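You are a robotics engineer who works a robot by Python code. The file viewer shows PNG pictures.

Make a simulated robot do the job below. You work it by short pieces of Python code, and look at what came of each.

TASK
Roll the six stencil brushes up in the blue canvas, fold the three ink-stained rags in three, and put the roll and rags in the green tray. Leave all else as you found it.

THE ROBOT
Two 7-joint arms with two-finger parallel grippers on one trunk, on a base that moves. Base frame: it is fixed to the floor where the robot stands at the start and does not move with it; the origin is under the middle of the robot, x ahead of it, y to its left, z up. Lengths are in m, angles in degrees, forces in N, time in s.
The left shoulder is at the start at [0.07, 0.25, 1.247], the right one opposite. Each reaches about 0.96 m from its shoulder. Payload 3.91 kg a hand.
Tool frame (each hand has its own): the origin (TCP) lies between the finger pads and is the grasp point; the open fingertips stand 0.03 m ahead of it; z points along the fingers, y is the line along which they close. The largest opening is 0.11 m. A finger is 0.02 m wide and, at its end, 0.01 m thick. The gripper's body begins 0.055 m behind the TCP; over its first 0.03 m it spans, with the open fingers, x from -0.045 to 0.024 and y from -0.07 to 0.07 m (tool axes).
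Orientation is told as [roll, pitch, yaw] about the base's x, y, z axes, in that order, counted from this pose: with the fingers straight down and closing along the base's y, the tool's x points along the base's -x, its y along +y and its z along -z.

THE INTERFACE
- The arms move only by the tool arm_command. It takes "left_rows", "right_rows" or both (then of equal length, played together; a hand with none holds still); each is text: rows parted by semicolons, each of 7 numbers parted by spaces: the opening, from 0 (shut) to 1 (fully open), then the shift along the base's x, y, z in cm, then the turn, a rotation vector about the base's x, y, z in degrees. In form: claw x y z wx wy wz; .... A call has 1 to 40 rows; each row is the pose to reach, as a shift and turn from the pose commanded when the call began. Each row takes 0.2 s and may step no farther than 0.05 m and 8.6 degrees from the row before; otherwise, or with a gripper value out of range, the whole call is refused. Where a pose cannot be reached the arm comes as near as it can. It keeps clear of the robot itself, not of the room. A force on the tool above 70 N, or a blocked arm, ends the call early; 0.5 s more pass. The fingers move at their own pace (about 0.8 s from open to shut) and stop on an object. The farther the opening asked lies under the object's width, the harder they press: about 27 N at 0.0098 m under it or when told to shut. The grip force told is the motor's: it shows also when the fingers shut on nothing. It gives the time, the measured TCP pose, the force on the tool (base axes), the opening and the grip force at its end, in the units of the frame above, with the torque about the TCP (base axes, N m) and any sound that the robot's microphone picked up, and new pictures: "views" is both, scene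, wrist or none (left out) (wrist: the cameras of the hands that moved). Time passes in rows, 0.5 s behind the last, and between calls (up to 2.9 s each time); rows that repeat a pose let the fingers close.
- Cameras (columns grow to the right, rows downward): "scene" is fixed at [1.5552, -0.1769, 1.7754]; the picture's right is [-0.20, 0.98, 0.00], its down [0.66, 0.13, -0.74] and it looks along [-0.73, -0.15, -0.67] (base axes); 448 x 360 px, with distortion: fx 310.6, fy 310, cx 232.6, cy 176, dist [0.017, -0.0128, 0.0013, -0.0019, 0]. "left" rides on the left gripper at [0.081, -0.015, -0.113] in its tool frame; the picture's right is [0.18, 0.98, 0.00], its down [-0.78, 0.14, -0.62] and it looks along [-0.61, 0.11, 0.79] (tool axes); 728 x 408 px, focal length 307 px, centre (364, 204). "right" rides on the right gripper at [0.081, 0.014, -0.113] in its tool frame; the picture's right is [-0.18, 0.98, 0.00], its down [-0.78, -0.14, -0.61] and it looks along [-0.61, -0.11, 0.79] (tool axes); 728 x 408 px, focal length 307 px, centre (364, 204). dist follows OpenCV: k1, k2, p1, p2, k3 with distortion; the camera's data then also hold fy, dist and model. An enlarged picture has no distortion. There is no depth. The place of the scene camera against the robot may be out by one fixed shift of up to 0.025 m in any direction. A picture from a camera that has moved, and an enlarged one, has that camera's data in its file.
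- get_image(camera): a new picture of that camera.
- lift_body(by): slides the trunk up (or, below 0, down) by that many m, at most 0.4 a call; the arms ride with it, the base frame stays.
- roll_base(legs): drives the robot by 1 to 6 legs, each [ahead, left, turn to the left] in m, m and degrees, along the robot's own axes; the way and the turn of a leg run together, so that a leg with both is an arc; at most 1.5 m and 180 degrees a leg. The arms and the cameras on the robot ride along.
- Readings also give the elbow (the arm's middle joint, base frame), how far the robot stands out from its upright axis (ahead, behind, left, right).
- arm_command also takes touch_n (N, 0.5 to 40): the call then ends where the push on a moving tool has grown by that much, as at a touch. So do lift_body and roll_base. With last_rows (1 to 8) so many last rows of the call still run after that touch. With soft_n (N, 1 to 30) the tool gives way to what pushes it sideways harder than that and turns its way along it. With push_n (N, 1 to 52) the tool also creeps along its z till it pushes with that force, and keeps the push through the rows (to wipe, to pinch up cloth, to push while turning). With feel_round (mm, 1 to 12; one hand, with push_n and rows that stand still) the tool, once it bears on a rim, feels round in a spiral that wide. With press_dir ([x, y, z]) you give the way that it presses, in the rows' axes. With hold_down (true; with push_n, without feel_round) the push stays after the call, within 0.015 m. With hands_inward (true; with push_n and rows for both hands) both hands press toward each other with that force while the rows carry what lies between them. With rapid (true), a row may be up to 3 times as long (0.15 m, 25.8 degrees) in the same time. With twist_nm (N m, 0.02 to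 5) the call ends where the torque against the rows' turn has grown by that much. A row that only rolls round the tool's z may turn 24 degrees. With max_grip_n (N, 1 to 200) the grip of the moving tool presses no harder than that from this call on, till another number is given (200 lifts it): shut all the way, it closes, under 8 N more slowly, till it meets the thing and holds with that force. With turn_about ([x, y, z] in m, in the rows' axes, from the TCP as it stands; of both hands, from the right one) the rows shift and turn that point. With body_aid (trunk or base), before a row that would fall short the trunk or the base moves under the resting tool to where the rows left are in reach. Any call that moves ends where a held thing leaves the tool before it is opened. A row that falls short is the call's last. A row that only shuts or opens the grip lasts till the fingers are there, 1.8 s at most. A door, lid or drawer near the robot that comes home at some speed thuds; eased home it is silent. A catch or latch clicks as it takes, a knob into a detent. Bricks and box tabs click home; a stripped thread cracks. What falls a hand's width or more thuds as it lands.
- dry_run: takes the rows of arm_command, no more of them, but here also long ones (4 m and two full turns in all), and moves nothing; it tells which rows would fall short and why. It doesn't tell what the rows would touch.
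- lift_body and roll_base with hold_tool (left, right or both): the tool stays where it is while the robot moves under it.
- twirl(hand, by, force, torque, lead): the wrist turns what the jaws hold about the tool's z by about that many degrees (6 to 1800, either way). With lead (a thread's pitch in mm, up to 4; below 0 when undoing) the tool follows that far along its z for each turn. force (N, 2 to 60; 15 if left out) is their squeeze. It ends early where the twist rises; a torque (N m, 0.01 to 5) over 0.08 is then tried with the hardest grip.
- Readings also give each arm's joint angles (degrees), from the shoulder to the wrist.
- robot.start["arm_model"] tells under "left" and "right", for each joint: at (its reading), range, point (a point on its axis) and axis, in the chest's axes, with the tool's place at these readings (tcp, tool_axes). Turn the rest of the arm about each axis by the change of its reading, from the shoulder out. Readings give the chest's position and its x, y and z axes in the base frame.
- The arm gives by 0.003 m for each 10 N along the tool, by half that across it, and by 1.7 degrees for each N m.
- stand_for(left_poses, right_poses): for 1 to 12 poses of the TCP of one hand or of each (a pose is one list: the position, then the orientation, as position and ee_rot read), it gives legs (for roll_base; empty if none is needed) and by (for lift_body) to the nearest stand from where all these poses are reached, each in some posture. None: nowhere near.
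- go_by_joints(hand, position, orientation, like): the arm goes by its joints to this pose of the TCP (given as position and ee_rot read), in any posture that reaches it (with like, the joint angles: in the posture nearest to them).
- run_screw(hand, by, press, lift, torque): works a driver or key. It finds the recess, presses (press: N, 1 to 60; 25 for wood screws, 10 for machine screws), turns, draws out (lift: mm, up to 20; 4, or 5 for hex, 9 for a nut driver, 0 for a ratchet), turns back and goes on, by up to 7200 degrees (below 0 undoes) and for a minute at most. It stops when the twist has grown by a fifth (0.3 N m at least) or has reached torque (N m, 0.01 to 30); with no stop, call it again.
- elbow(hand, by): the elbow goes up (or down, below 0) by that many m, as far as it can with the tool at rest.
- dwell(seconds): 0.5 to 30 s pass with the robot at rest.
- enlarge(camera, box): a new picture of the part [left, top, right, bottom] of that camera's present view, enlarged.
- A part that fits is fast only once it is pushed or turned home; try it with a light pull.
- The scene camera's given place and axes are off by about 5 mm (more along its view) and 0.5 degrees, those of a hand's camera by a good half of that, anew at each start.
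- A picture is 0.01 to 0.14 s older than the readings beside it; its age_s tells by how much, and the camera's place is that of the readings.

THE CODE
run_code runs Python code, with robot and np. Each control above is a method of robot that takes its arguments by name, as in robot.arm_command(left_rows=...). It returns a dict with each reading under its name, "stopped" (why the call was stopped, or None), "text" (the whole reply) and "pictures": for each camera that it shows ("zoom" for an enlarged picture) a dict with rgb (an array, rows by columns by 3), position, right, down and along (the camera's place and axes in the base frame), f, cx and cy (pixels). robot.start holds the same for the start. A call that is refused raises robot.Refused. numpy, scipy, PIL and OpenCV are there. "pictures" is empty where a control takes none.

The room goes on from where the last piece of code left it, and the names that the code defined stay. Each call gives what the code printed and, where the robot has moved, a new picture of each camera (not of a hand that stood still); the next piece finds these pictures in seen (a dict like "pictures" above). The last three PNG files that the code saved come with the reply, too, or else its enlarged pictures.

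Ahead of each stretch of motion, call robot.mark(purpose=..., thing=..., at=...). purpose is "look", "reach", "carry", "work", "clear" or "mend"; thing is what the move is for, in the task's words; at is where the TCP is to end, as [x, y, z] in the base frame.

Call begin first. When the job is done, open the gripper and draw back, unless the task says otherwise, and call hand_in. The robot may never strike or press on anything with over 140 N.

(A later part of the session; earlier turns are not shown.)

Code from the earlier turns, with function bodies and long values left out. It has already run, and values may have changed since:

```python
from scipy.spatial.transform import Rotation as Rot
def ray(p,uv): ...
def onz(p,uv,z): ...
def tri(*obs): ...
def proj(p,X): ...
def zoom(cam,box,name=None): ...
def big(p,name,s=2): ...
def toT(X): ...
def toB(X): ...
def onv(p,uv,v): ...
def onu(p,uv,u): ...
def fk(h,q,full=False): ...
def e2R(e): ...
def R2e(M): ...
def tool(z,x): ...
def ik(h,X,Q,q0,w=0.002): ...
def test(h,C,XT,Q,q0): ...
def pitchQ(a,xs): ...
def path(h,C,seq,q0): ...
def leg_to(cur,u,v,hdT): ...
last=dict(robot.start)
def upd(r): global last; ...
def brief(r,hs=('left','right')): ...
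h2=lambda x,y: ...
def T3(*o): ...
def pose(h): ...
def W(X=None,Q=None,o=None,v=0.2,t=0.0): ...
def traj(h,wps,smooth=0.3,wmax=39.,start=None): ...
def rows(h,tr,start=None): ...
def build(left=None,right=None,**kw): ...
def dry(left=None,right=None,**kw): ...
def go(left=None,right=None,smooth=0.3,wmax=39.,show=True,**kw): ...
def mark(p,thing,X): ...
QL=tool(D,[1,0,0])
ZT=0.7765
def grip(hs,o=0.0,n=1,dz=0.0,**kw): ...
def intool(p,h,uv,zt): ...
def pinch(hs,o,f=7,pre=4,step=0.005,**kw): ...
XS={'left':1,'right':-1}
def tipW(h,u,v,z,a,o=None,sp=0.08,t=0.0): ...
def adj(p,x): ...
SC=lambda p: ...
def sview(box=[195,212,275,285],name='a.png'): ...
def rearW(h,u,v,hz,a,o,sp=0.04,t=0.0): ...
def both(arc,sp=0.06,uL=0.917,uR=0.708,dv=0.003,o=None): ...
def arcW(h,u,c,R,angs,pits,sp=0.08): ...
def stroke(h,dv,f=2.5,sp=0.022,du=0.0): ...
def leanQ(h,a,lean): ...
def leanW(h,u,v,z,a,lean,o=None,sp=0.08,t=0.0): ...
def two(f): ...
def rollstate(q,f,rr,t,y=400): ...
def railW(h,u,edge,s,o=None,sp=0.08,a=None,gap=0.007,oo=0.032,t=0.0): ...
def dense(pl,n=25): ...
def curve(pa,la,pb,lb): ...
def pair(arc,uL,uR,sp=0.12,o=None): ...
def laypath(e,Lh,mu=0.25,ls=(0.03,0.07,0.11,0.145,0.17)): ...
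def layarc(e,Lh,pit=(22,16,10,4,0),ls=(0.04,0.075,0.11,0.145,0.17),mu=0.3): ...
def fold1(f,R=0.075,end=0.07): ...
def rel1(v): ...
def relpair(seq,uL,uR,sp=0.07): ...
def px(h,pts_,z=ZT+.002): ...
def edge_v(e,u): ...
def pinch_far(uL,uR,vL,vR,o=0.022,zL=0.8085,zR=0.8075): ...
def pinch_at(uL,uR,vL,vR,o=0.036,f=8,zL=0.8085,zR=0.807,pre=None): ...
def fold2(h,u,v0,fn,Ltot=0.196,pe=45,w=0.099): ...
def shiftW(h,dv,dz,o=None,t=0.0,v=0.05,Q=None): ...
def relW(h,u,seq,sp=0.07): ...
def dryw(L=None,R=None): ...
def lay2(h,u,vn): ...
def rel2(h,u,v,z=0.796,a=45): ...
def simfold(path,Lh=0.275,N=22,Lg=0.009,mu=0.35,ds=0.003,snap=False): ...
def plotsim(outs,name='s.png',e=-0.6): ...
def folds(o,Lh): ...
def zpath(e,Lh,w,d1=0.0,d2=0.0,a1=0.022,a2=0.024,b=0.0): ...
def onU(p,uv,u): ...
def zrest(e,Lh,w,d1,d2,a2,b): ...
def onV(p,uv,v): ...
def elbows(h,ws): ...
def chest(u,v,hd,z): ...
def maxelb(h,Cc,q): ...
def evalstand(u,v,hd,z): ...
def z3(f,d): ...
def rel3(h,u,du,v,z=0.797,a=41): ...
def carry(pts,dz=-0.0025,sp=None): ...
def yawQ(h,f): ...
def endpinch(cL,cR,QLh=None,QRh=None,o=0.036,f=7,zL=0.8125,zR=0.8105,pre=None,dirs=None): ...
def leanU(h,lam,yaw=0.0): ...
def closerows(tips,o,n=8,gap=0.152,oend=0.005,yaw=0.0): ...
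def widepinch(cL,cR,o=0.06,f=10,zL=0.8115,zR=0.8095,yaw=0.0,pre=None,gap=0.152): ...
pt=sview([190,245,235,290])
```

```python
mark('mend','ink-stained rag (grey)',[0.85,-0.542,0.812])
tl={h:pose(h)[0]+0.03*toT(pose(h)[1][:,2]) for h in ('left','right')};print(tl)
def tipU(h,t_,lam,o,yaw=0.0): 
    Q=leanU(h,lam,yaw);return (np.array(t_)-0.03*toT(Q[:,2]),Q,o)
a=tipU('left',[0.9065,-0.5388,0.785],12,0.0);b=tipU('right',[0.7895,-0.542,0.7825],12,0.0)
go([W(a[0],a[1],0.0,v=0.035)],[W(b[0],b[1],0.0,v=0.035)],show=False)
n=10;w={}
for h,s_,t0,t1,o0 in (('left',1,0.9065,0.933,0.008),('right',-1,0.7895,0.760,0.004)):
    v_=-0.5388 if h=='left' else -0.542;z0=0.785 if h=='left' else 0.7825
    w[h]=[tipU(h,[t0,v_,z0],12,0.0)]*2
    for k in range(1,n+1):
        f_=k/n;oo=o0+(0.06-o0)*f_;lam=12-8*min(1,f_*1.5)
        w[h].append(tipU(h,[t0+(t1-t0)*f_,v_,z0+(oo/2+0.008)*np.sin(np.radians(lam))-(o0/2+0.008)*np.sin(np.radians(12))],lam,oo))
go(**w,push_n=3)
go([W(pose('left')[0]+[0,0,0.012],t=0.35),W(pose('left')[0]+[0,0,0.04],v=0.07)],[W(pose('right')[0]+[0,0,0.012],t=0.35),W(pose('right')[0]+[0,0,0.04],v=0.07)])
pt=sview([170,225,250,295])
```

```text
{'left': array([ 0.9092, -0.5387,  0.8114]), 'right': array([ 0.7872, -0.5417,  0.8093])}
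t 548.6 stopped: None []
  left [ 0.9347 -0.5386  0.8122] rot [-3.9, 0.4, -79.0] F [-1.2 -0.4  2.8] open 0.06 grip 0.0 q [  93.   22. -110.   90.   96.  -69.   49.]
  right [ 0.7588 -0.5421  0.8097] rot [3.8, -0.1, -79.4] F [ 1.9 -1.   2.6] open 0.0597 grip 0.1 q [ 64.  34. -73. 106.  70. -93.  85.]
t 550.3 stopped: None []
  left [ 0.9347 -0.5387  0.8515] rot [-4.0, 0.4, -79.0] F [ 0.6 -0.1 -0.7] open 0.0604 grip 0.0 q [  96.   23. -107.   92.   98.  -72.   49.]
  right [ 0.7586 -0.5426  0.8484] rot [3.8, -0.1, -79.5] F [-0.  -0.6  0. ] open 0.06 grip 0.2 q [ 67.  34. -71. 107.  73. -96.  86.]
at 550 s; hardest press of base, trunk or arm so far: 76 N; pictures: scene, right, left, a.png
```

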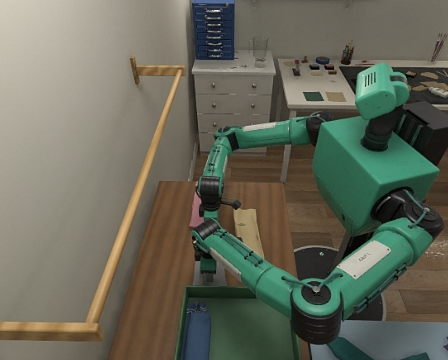

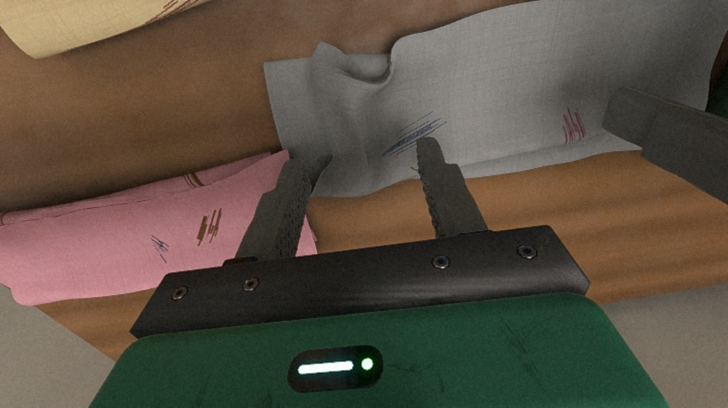

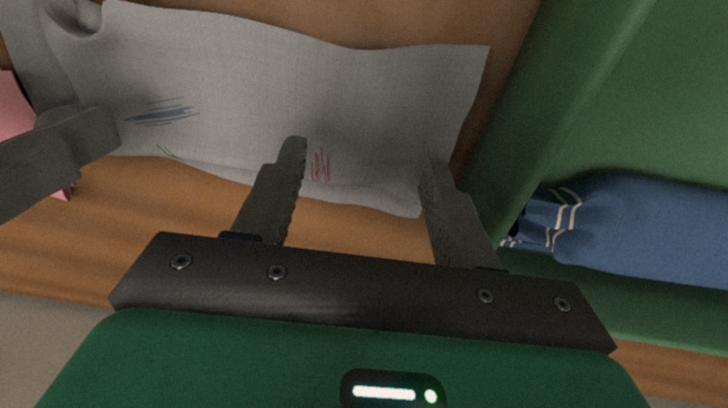

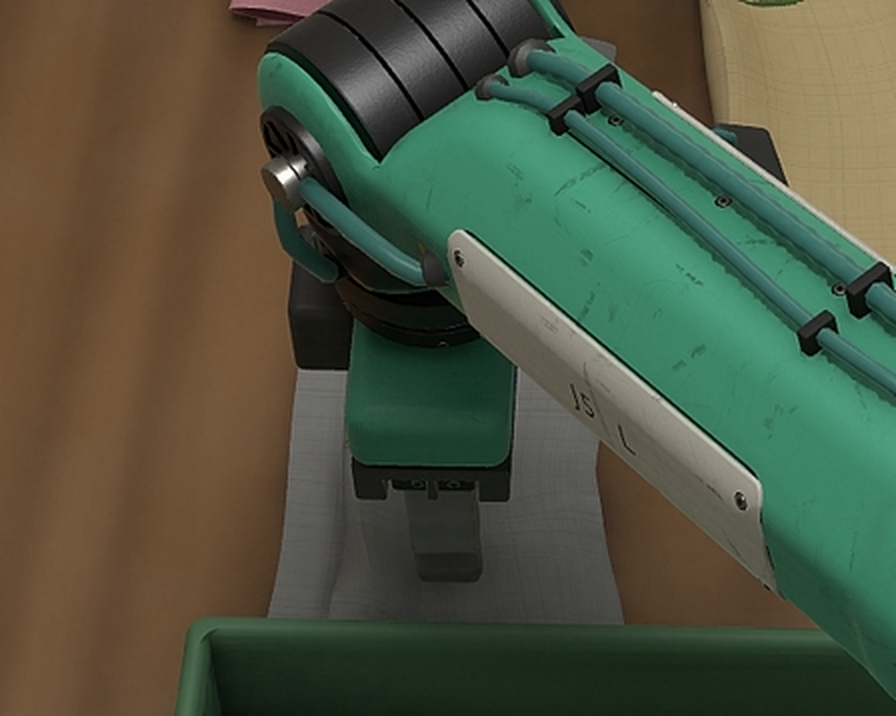

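```python
zr=zoom('right',[235,15,455,210],'b.png');zl=zoom('left',[200,0,520,230],'c.png')
print('-u low',px('right',[(264,63),(275,125),(295,180)],z=ZT+.004).round(4))
print('-u top',px('right',[(320,42),(312,70),(318,120),(312,165),(300,195),(390,50),(440,25),(520,5)],z=ZT+.008).round(4))
print('+u',px('left',[(490,46),(470,110),(420,216),(400,45),(340,47),(300,33),(220,14),(330,200),(240,182),(160,156)],z=ZT+.005).round(4))
```

```text
-u low [[ 0.7182 -0.4926  0.7805]
 [ 0.7115 -0.5271  0.7805]
 [ 0.7106 -0.5677  0.7805]]
-u top [[ 0.7507 -0.488   0.7845]
 [ 0.7428 -0.5003  0.7845]
 [ 0.7384 -0.528   0.7845]
 [ 0.7262 -0.5567  0.7845]
 [ 0.7113 -0.578   0.7845]
 [ 0.7857 -0.4988  0.7845]
 [ 0.8125 -0.4924  0.7845]
 [ 0.8527 -0.4913  0.7845]]
+u [[ 0.9874 -0.4792  0.7815]
 [ 0.9904 -0.5138  0.7815]
 [ 0.9851 -0.5988  0.7815]
 [ 0.9408 -0.4879  0.7815]
 [ 0.9091 -0.4951  0.7815]
 [ 0.8869 -0.4925  0.7815]
 [ 0.8444 -0.4918  0.7815]
 [ 0.9157 -0.5997  0.7815]
 [ 0.8484 -0.5986  0.7815]
 [ 0.7926 -0.589   0.7815]]
at 550 s; hardest press of base, trunk or arm so far: 76 N; pictures: b.png, c.png
```

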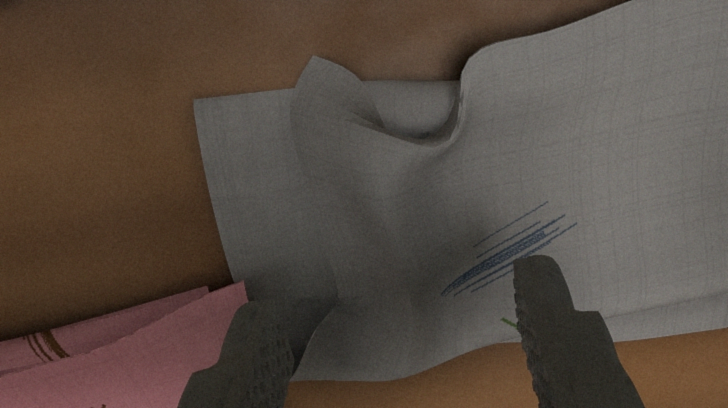

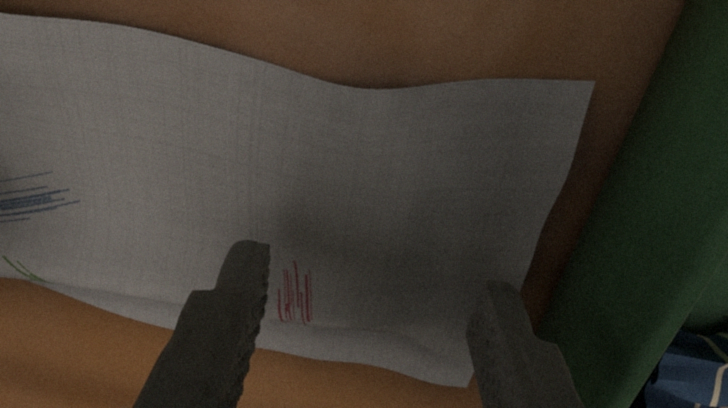

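```python
mark('mend','ink-stained rag (grey)',[0.766,-0.505,0.81])
Q1=leanU('right',1.0)
go([W([0.94,-0.525,0.865],yawQ('left',0.35),0.058,t=1.6)],[W([0.781,-0.505,0.834],Q1,0.045,v=0.06),W([0.781,-0.505,0.8115],v=0.03)],show=False)
X,Q=pose('right');n=6
go(None,[(X,Q1,0.045)]*3+[(X+[-0.015*k/n,0,0],Q1,0.045+0.03*k/n) for k in range(1,n+1)],push_n=3)
go([W([0.935,-0.516,0.85],QL,0.056,t=1.2)],[W(pose('right')[0]+[0,0,0.012],t=0.3),W([0.762,-0.516,0.85],yawQ('right',0.6),0.06,t=0.9)])
pt=sview([170,225,250,295])
```

```text
t 555.1 stopped: None []
  right [ 0.7665 -0.5048  0.8086] rot [0.8, -0.2, -79.3] F [ 1.  -0.4  2.9] open 0.0752 grip 0.1 q [ 64.  32. -74. 110.  69. -97.  91.]
t 557.1 stopped: None []
  left [ 0.935  -0.5171  0.8494] rot [0.0, -0.3, -169.3] F [ 0.2 -0.4  0. ] open 0.0574 grip 0.1 q [  96.   24. -107.   96.   94.  -74.  -36.]
  right [ 0.7615 -0.5159  0.8492] rot [0.2, -0.2, -43.2] F [-0.  -0.7  0. ] open 0.0604 grip 0.0 q [ 70.  33. -76. 110.  74. -98.  55.]
at 557 s; hardest press of base, trunk or arm so far: 76 N; pictures: scene, right, left, a.png
```

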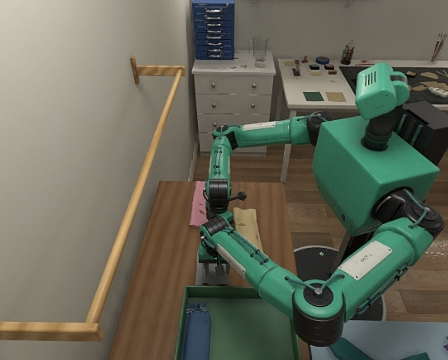

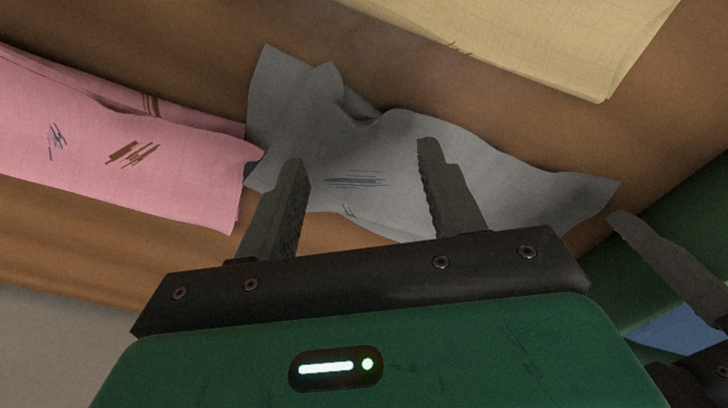

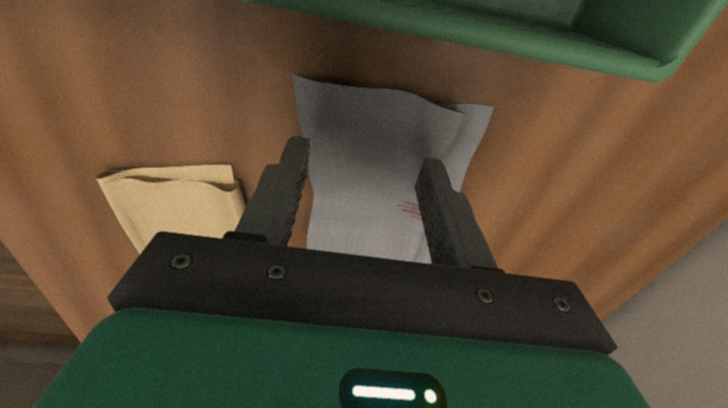

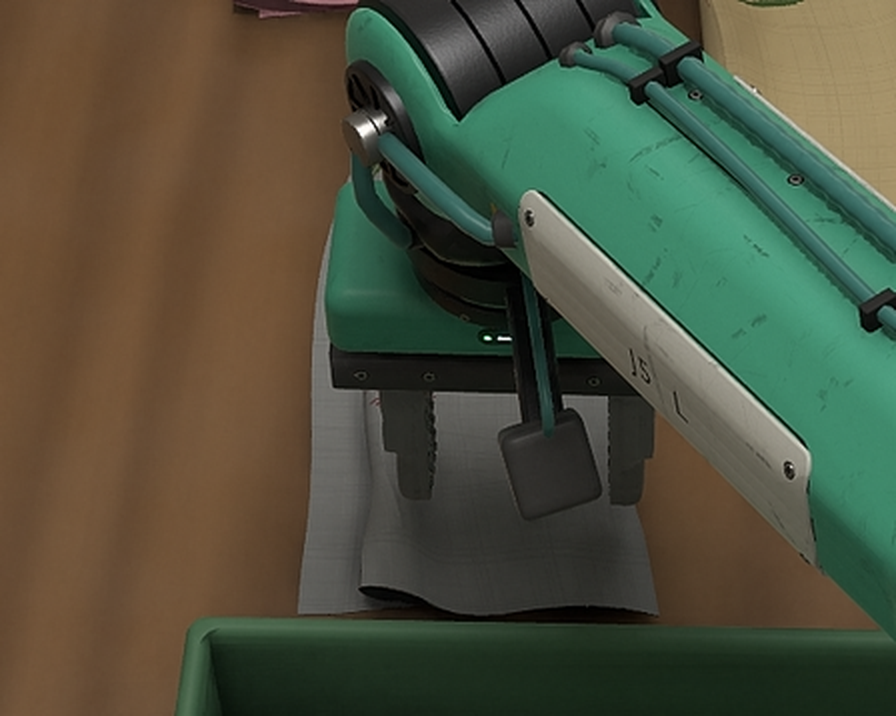

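```python
zr=zoom('right',[215,25,475,230],'b.png');zl=zoom('left',[270,60,510,260],'c.png')
print('right near',px('right',[(266,43),(310,65),(345,88),(385,110),(440,118),(500,150),(560,172),(621,183)],z=ZT+.006).round(4))
print('right end/far',px('right',[(250,85),(245,130),(243,186),(300,210),(345,215),(395,238)],z=ZT+.004).round(4))
print('left near',px('left',[(293,74),(300,120),(312,190),(307,245)],z=ZT+.005).round(4),'far',px('left',[(493,107),(462,185),(463,114)],z=ZT+.004).round(4))
```

```text
right near [[ 0.6948 -0.4928  0.7825]
 [ 0.7191 -0.4931  0.7825]
 [ 0.7413 -0.4962  0.7825]
 [ 0.7679 -0.4977  0.7825]
 [ 0.8004 -0.4877  0.7825]
 [ 0.8482 -0.489   0.7825]
 [ 0.897  -0.4844  0.7825]
 [ 0.9433 -0.4724  0.7825]]
right end/far [[ 0.6917 -0.5188  0.7805]
 [ 0.6951 -0.5477  0.7805]
 [ 0.7031 -0.5913  0.7805]
 [ 0.7469 -0.595   0.7805]
 [ 0.7797 -0.5849  0.7805]
 [ 0.8267 -0.59    0.7805]]
left near [[ 0.9614 -0.4722  0.7815]
 [ 0.9349 -0.4774  0.7815]
 [ 0.8832 -0.4885  0.7815]
 [ 0.8258 -0.4885  0.7815]] far [[ 0.9631 -0.5913  0.7805]
 [ 0.9057 -0.594   0.7805]
 [ 0.9558 -0.5751  0.7805]]
at 557 s; hardest press of base, trunk or arm so far: 76 N; pictures: b.png, c.png
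```

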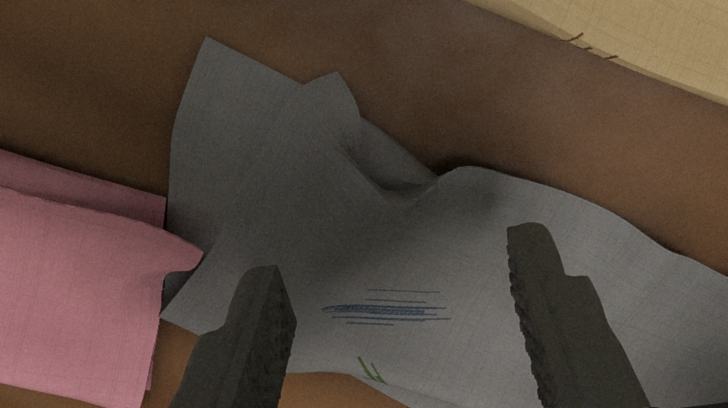

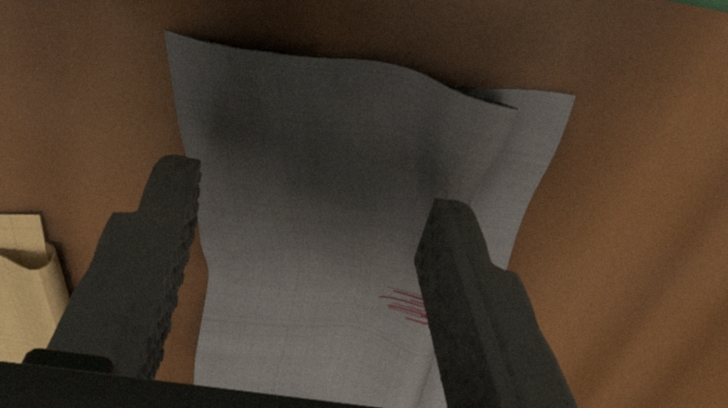

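```python
def edgeQ(h,a=2.5,yaw=0.0):
    Rz=Rot.from_euler('z',yaw,degrees=True);a=np.radians(a)
    return tool(Rz.apply([0,-np.sin(a),-np.cos(a)]),Rz.apply([XS[h],0,0]))
def edgepinch(cL,cR,o=0.06,f=8,zL=0.8115,zR=0.8095,yaw=0.0,pre=None,a=2.5):
    Q={h:edgeQ(h,a,yaw) for h in ('left','right')};dv=Rot.from_euler('z',yaw,degrees=True).apply([0,-1,0])
    Lw=(pre[0] if pre else [])+[W([*cL,zL+0.018],Q['left'],o,v=0.07,t=0.3),W([*cL,zL],v=0.035)]
    Rw=(pre[1] if pre else [])+[W([*cR,zR+0.018],Q['right'],o,v=0.07,t=0.3),W([*cR,zR],v=0.035)]
    if not pre:
        t_=max(np.degrees(Rot.from_matrix(Q[h]@pose(h)[1].T).magnitude()) for h in Q)/39;Lw[0]['t']=Rw[0]['t']=max(t_,0.4)
    go(Lw,Rw,show=False,max_grip_n=200)
    n=9;w={}
    for h in Q:
        X=pose(h)[0];w[h]=[(X,Q[h],o)]*3+[(X+dv*(o/2-0.003)*k/n,Q[h],o+(0.006-o)*k/n if k<n else 0.0) for k in range(1,n+1)];w[h]+=[w[h][-1]]*3
    return go(**w,push_n=f)
mark('reach','ink-stained rag (grey)',[0.827,-0.538,0.81])
edgepinch((0.912,-0.508),(0.742,-0.513))
zl=zoom('left',[250,40,490,240],'c.png');zr=zoom('right',[230,20,490,240],'b.png');pt=sview([170,225,250,295])
```

```text
t 563.3 stopped: None []
  left [ 0.9111 -0.5338  0.8085] rot [2.9, -0.3, -168.9] F [-0.6  2.4  8. ] open 0.008 grip 12.1 q [  91.   20. -108.   93.   88.  -70.  -34.]
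  right [ 0.7424 -0.5396  0.8067] rot [-2.7, -0.2, 11.2] F [0.1 0.9 7.3] open 0.0061 grip 7.0 q [ 71.  36. -82. 108.  71. -90.  -2.]
at 563 s; hardest press of base, trunk or arm so far: 76 N; pictures: scene, right, left, c.png, b.png, a.png
```

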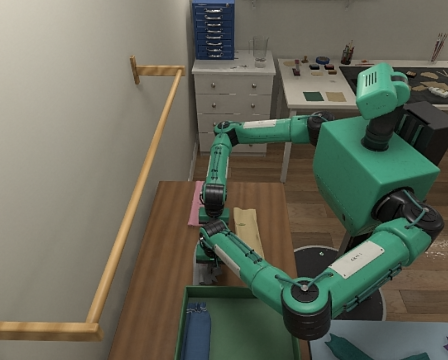

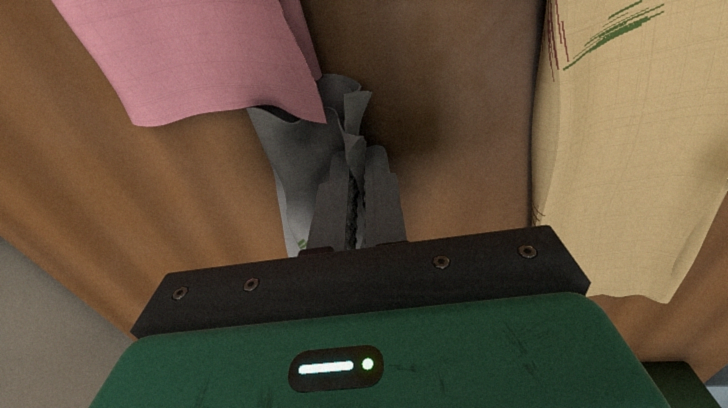

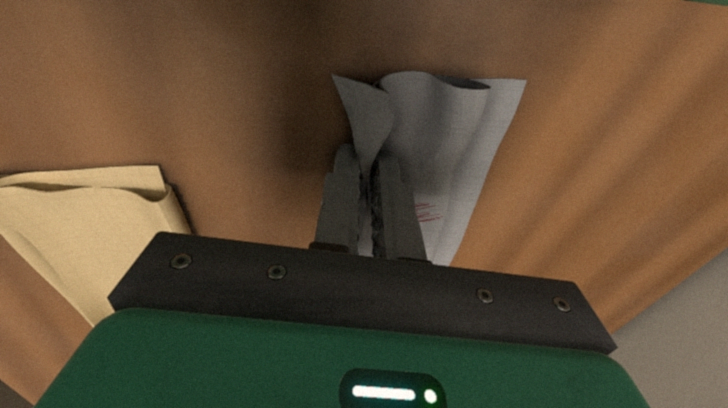

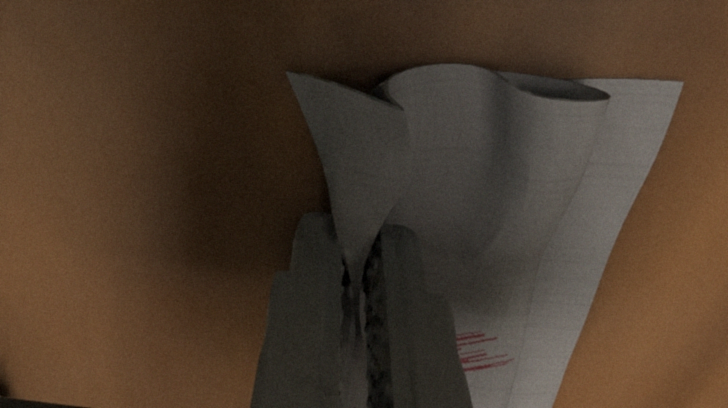

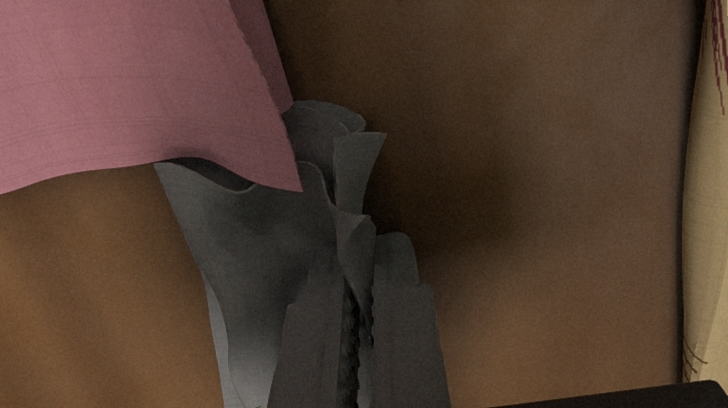

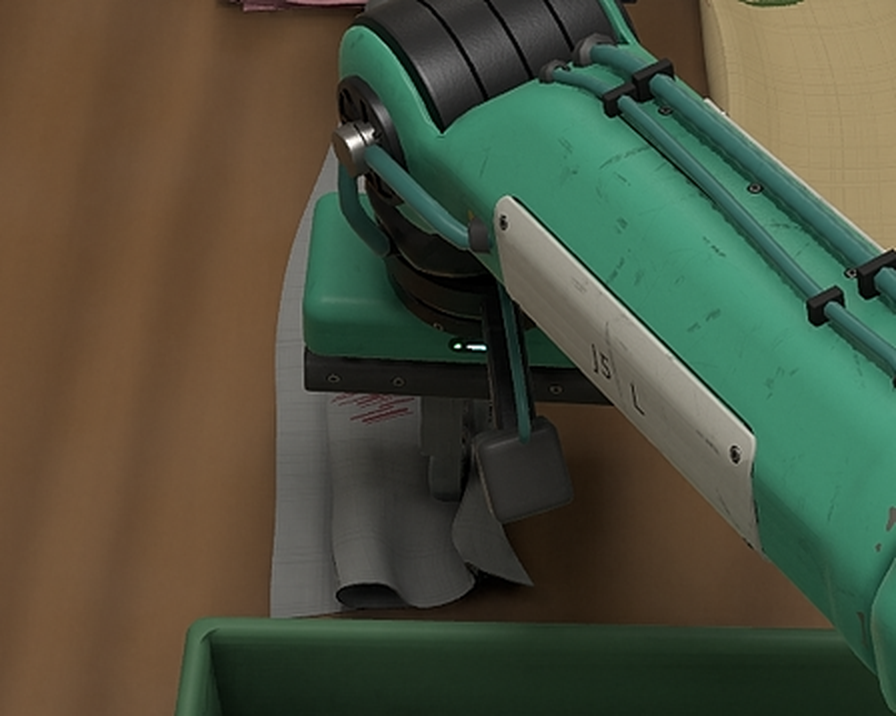

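```python
mark('carry','ink-stained rag (grey)',[0.85,-0.53,0.89])
XL,XR=pose('left')[0],pose('right')[0]
f_=lambda X:[W(X+[0,0,0.004],None,0.0,t=0.4),W(X+[0.022,0.002,0.009],v=0.04),W(X+[0.026,0.004,0.04],v=0.05),W(X+[0.026,0.006,0.085],v=0.06)]
go(f_(XL),f_(XR))
pt=sview([170,225,250,295])
```

```text
t 566.5 stopped: None []
  left [ 0.9375 -0.5286  0.8898] rot [2.9, -0.4, -168.9] F [ 0.4  0.  -0.3] open 0.0027 grip 27.3 q [  98.   25. -104.   97.   94.  -76.  -36.]
  right [ 0.7678 -0.5348  0.8887] rot [-2.6, -0.1, 11.1] F [ 0.2 -0.5  0.2] open 0.0034 grip 27.1 q [ 77.  33. -78. 108.  78. -98.   1.]
at 567 s; hardest press of base, trunk or arm so far: 76 N; pictures: scene, right, left, a.png
```

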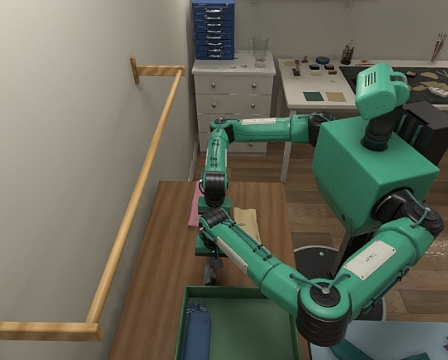

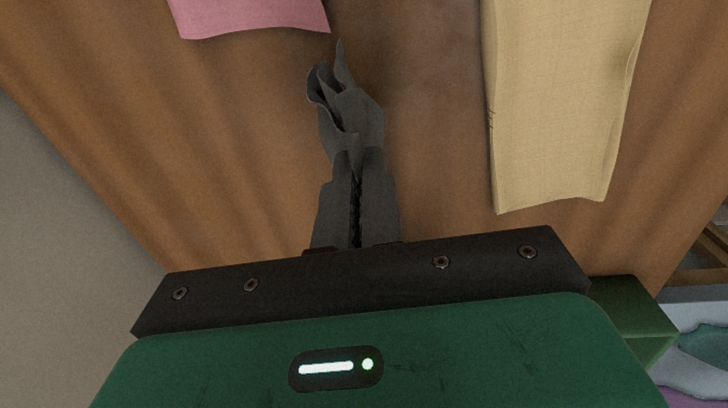

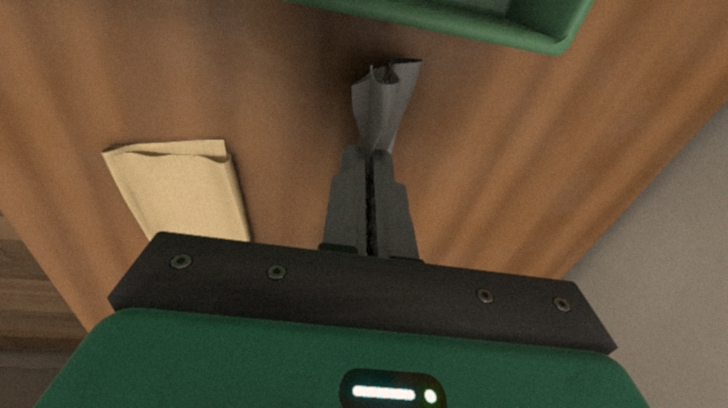

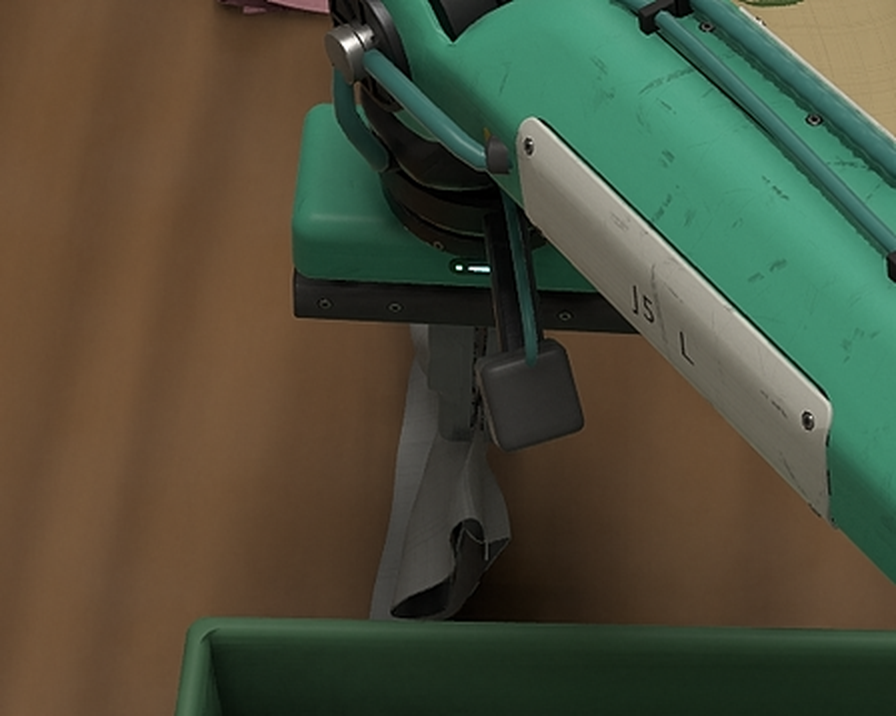

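```python
zl=zoom('left',[320,45,450,165],'c.png');zr=zoom('right',[280,25,420,175],'b.png');pt=sview([198,262,228,290])
```

```text
at 567 s; hardest press of base, trunk or arm so far: 76 N; pictures: c.png, b.png, a.png
```

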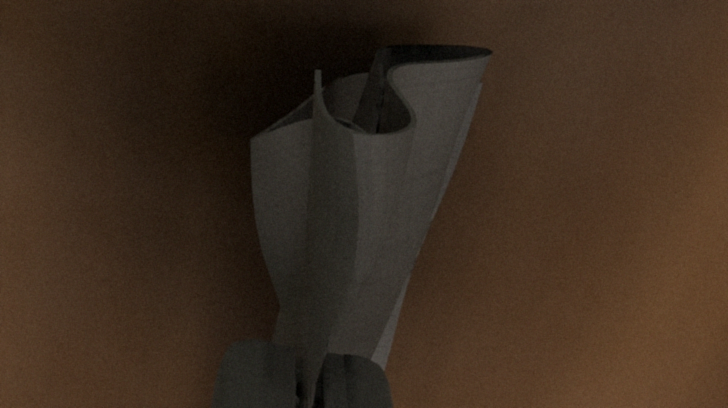

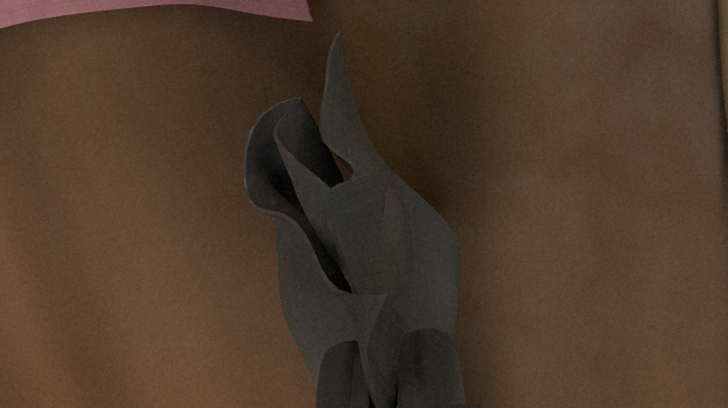

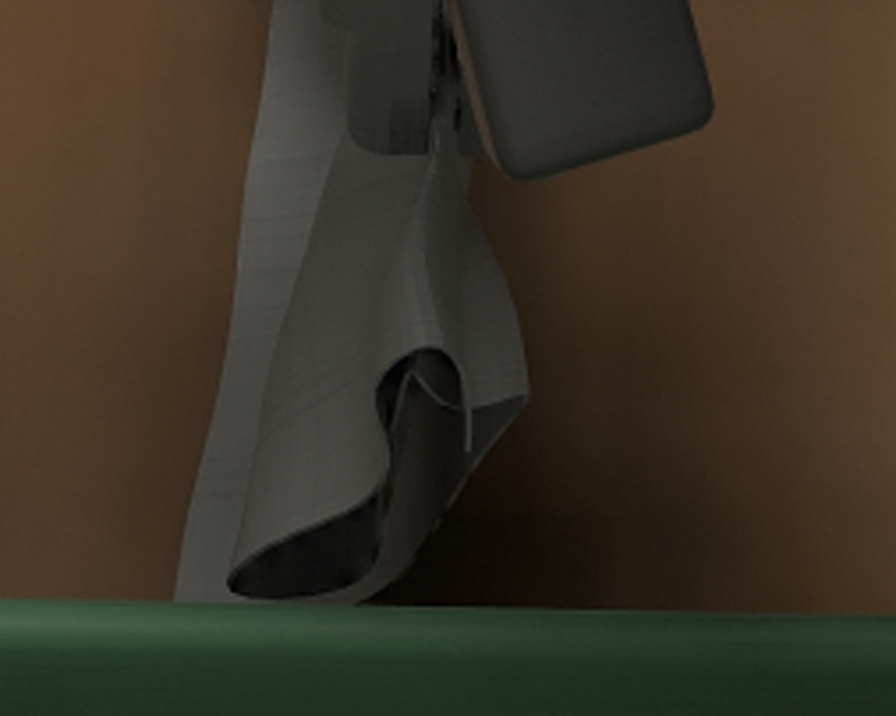

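```python
C=(np.array(last['chest position']),np.array(last['chest axes']).T)
def elbound(w_):
    q,e_,el=test('left',C,np.array(w_['X']),w_['Q'],np.array(last['left_joint angles'],float))
    P=[toT(C[1]@p_+C[0]) for p_ in fk('left',q,True)[2]];S_,E_,W_=P[1],P[3],P[5]
    a=(W_-S_)/np.linalg.norm(W_-S_);c=S_+a*((E_-S_)@a);rr=np.linalg.norm(E_-c);n_=np.array([0.6,0,0.8]);nn=n_-a*(n_@a)
    return el.round(3),round(c@n_+rr*np.linalg.norm(nn)+0.07,3),(c+rr*nn/np.linalg.norm(nn)).round(3)
half=0.0848
def both(uc,v,z,a,sp,dv=0.003,half=half):
    return tipW('left',uc+half,v+dv,z+0.001,a,sp=sp),tipW('right',uc-half,v-dv,z-0.001,a,sp=sp)
P_=[both(0.865,-0.53,0.93,6,0.1),both(0.93,-0.525,0.972,10,0.12),both(1.13,-0.52,0.972,12,0.14,dv=0.001),both(1.16,-0.52,0.955,12,0.08,dv=0),both(1.16,-0.522,0.915,10,0.07,dv=0)]
Lw=[a for a,b in P_];Rw=[b for a,b in P_]
print([elbound(w_) for w_ in Lw[2:]],'limit 1.913')
r=dry(Lw,Rw,smooth=0.6)
```

```text
[(array([ 1.333, -0.124,  1.154]), np.float64(1.893), array([ 1.221, -0.147,  1.363])), (array([ 1.337, -0.117,  1.142]), np.float64(1.889), array([ 1.229, -0.151,  1.352])), (array([ 1.335, -0.125,  1.126]), np.float64(1.875), array([ 1.232, -0.171,  1.331]))] limit 1.913
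22 rows: every row is in reach
at 567 s; hardest press of base, trunk or arm so far: 76 N; pictures: scene
```

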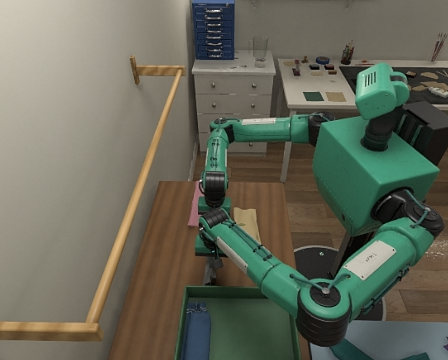

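```python
P_=[both(0.865,-0.527,0.93,6,0.1),both(0.93,-0.52,0.972,10,0.12),both(1.13,-0.512,0.972,12,0.14,dv=0.001),both(1.16,-0.512,0.955,12,0.08,dv=0),both(1.16,-0.512,0.915,10,0.07,dv=0)]
Lw=[a for a,b in P_];Rw=[b for a,b in P_]
mark('carry','ink-stained rag (grey)',[1.16,-0.425,0.82])
go(Lw,Rw,smooth=0.6);print(toT(last['left_elbow']));pt=sview([165,270,285,360])
```

```text
t 572.4 stopped: None []
  left [ 1.2443 -0.5074  0.9456] rot [10.1, 0.1, -169.3] F [ 0.1  0.2 -0.4] open 0.0027 grip 27.1 q [ 102.   54. -102.   91.   93.  -77.  -72.]
  right [ 1.0757 -0.5062  0.9431] rot [-9.9, 0.0, 10.5] F [ 0.  -0.4  0.3] open 0.0034 grip 27.0 q [ 91. -12. -87.  62.  79. -93.   2.]
[ 1.3347 -0.1121  1.1539]
at 573 s; hardest press of base, trunk or arm so far: 76 N; pictures: scene, right, left, a.png
```

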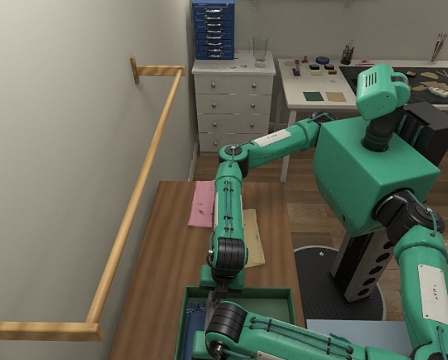

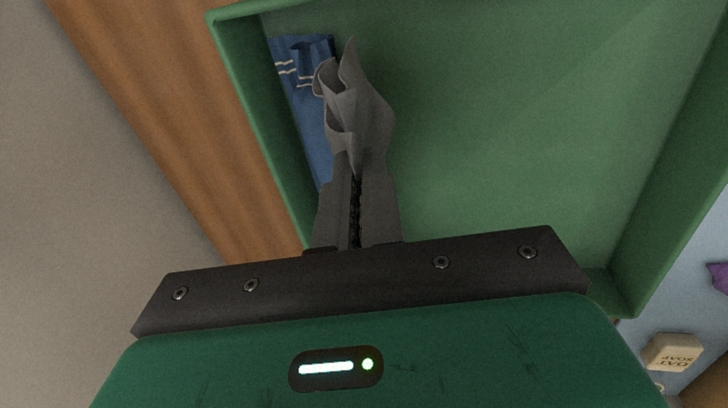

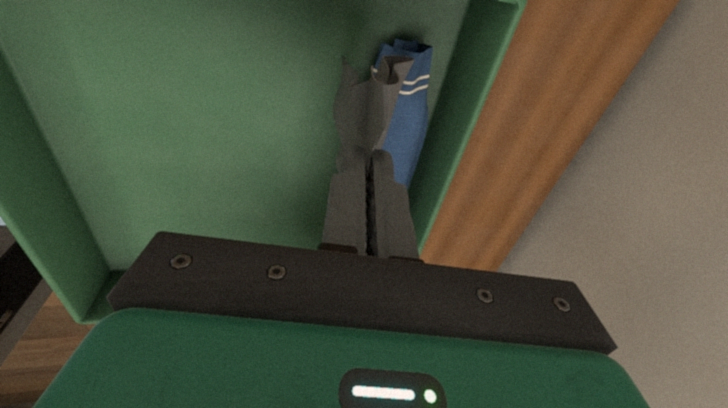

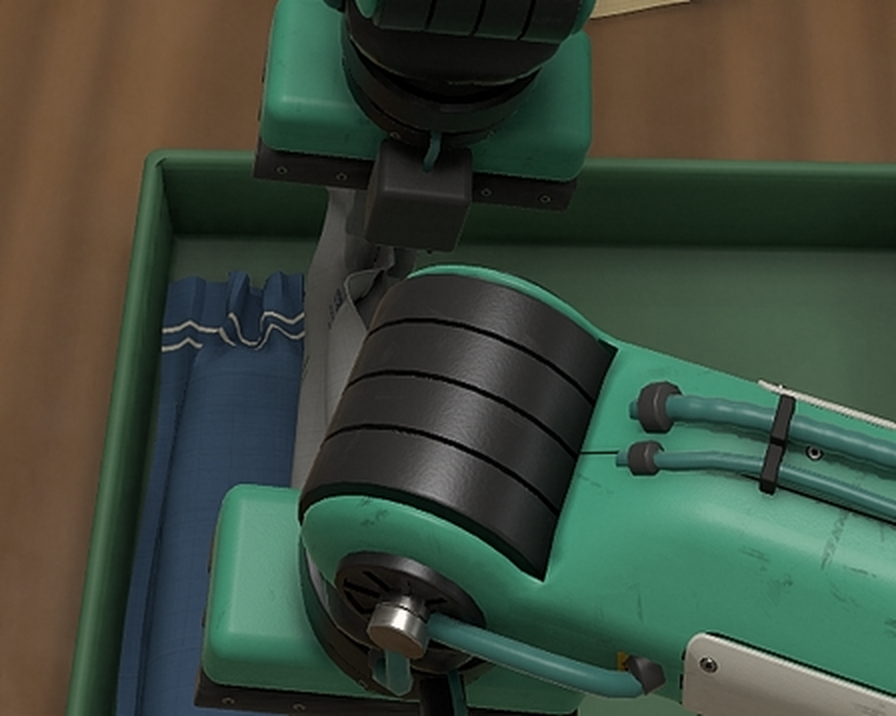

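```python
P_=[both(1.16,v_,z_,a_,0.06,dv=0) for v_,z_,a_ in [(-0.506,0.899,9),(-0.468,0.875,7),(-0.441,0.843,4),(-0.421,0.806,0)]]
go([a for a,b in P_],[b for a,b in P_],smooth=0.3);print(toT(last['left_elbow']))
zl=zoom('left',[280,30,520,230],'c.png');zr=zoom('right',[220,20,460,220],'b.png');pt=sview([165,270,285,360])
```

```text
t 576.1 stopped: None []
  left [ 1.2447 -0.4202  0.8368] rot [-0.1, -0.1, -169.4] F [ 0.1 -0.3  0.1] open 0.0027 grip 27.5 q [  95.   60. -108.   99.   90.  -76.  -70.]
  right [ 1.0745 -0.421   0.835 ] rot [0.1, -0.2, 11.1] F [ 0.1 -0.6  0.2] open 0.0034 grip 26.8 q [ 80. -12. -89.  69.  79. -89.   9.]
[ 1.3491 -0.0742  1.1198]
at 576 s; hardest press of base, trunk or arm so far: 76 N; pictures: scene, right, left, c.png, b.png, a.png
```

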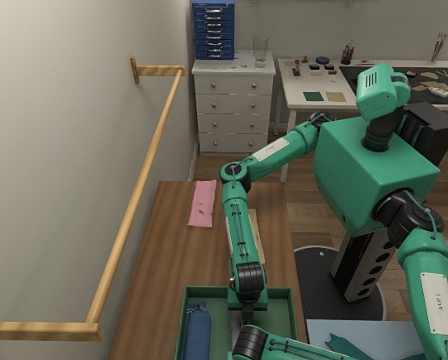

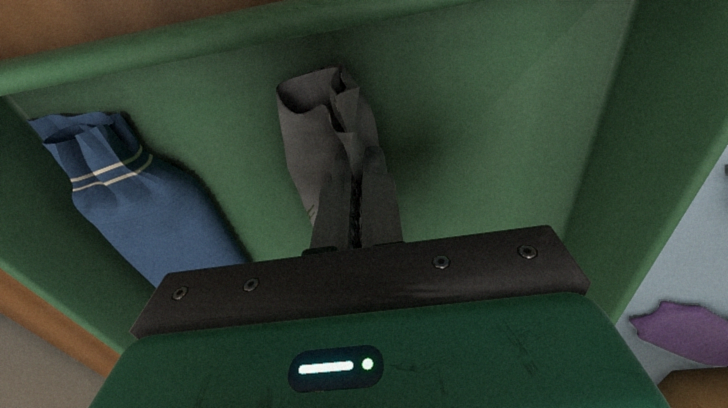

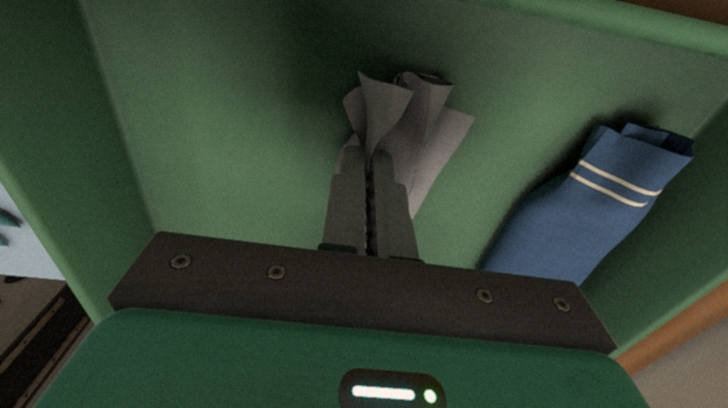

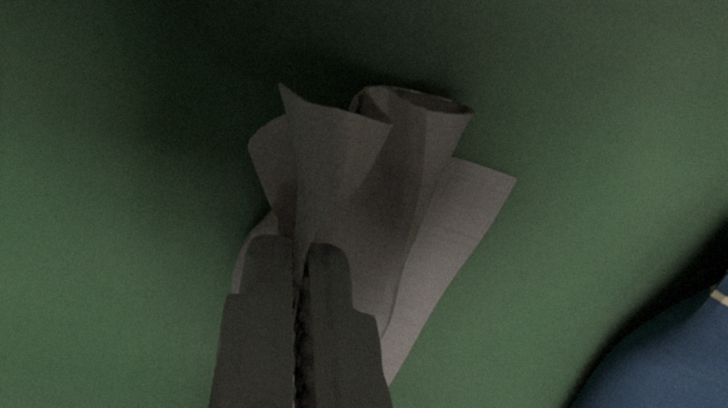

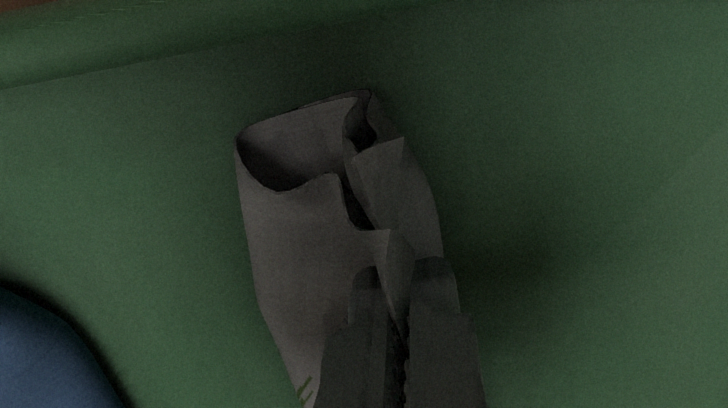

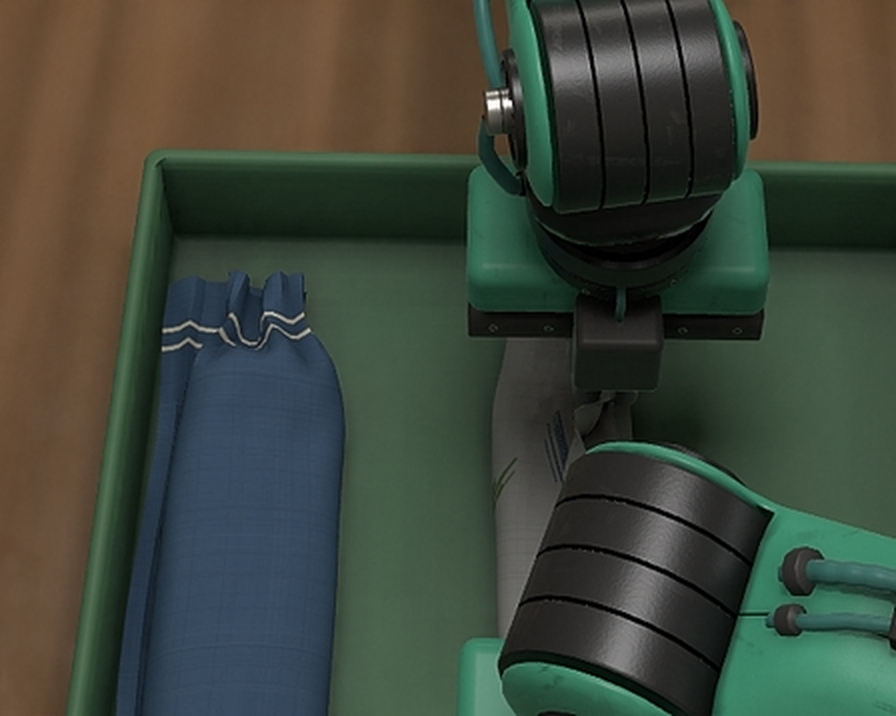

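```python
def pressopen(z0L,z0R,o=0.06,f=4,yaw=0.0,dvn=0.0):
    Q={h:edgeQ(h,0,yaw) for h in ('left','right')};dv=Rot.from_euler('z',yaw,degrees=True).apply([0,-1,0])
    XL,XR=pose('left')[0],pose('right')[0]
    go([W([XL[0],XL[1]+dvn,z0L],Q['left'],0.0,v=0.035)],[W([XR[0],XR[1]+dvn,z0R],Q['right'],0.0,v=0.035)],show=False)
    n=9;w={}
    for h in Q:
        X=pose(h)[0];w[h]=[(X,Q[h],0.0)]*3+[(X+dv*(o/2-0.003)*k/n,Q[h],0.004+(o-0.004)*k/n) for k in range(1,n+1)]+[(X+dv*(o/2-0.003),Q[h],o)]
    go(**w,push_n=f)
mark('work','ink-stained rag (grey)',[1.16,-0.448,0.816])
pressopen(0.8205,0.8185)
mark('clear','ink-stained rag (grey)',[1.16,-0.448,0.89])
f_=lambda X:[W(X+[0,0,0.015],t=0.4),W(X+[0,0,0.075],v=0.09)]
go(f_(pose('left')[0]),f_(pose('right')[0]));pt=sview([165,270,285,360])
```

```text
t 580.1 stopped: None []
  left [ 1.2453 -0.4473  0.8148] rot [0.1, 0.1, -169.4] F [0.3 0.9 2.5] open 0.06 grip 0.1 q [  93.   56. -109.   94.   90.  -73.  -71.]
  right [ 1.0747 -0.4471  0.8123] rot [-0.2, 0.1, 11.0] F [-0.7  0.5  4.8] open 0.06 grip 0.0 q [ 78. -13. -91.  64.  79. -86.   4.]
    left off by 0.0075
    right off by 0.0063
t 582.0 stopped: None []
  left [ 1.2456 -0.4472  0.8876] rot [-0.1, 0.0, -169.4] F [ 0.5 -0.2 -0.1] open 0.0604 grip 0.1 q [  99.   58. -106.   96.   94.  -81.  -71.]
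  right [ 1.0748 -0.4478  0.8851] rot [-0.1, 0.1, 11.0] F [ 0.1 -0.5  0.6] open 0.0604 grip 0.0 q [ 83. -12. -86.  66.  82. -92.   6.]
at 582 s; hardest press of base, trunk or arm so far: 76 N; pictures: scene, right, left, a.png
```

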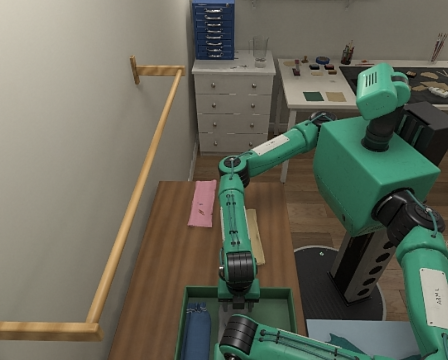

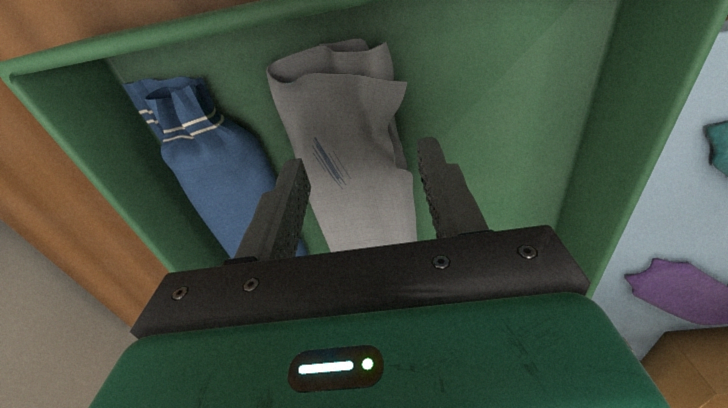

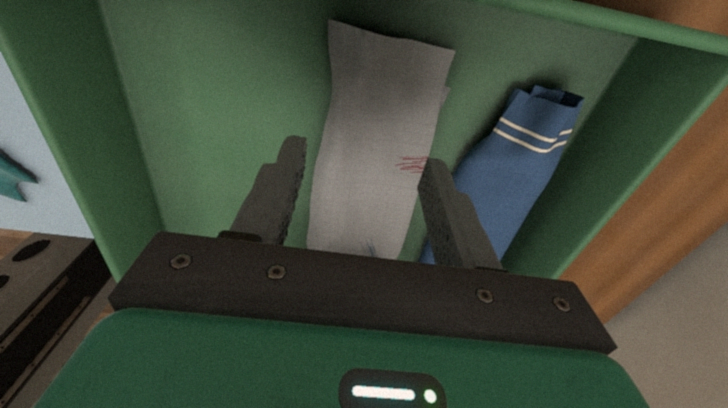

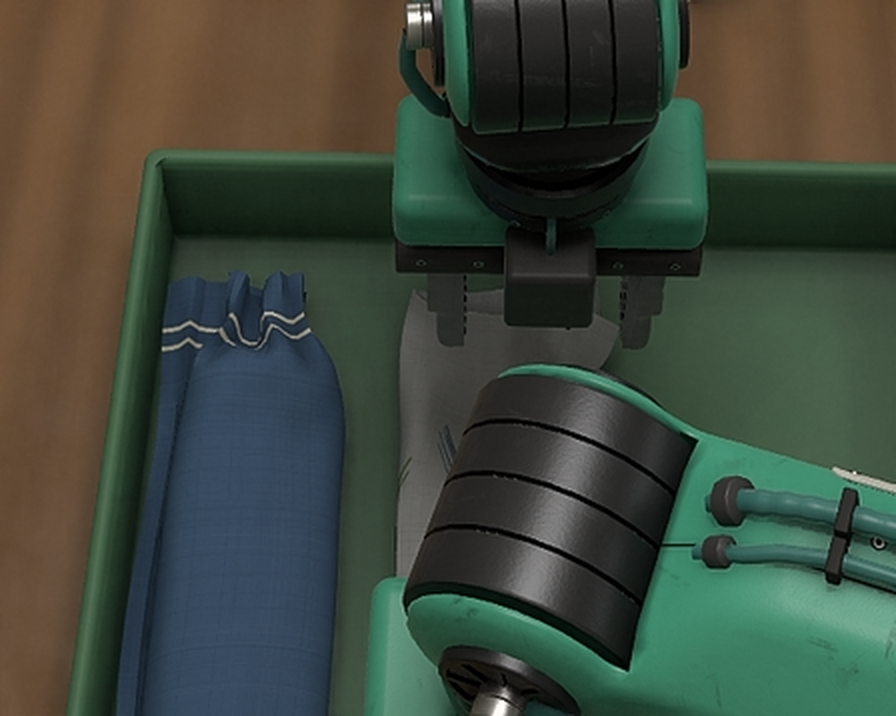

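```python
zl=zoom('left',[290,5,490,185],'c.png');zr=zoom('right',[240,25,440,185],'b.png')
zf=0.783
print('+u',px('left',[(328,21),(455,51),(451,88),(325,120),(311,200),(410,225)],z=zf+.006).round(4))
print('-u',px('right',[(268,68),(386,43),(407,82),(415,200),(325,245),(363,39)],z=zf+.008).round(4))
```

```text
+u [[ 1.2972 -0.4166  0.789 ]
 [ 1.2948 -0.4971  0.789 ]
 [ 1.2726 -0.5025  0.789 ]
 [ 1.2352 -0.4209  0.789 ]
 [ 1.1609 -0.416   0.789 ]
 [ 1.1478 -0.508   0.789 ]]
-u [[ 1.0349 -0.5019  0.791 ]
 [ 1.0339 -0.4263  0.791 ]
 [ 1.059  -0.4158  0.791 ]
 [ 1.1567 -0.4179  0.791 ]
 [ 1.1957 -0.5065  0.791 ]
 [ 1.0293 -0.4396  0.791 ]]
at 582 s; hardest press of base, trunk or arm so far: 76 N; pictures: c.png, b.png
```

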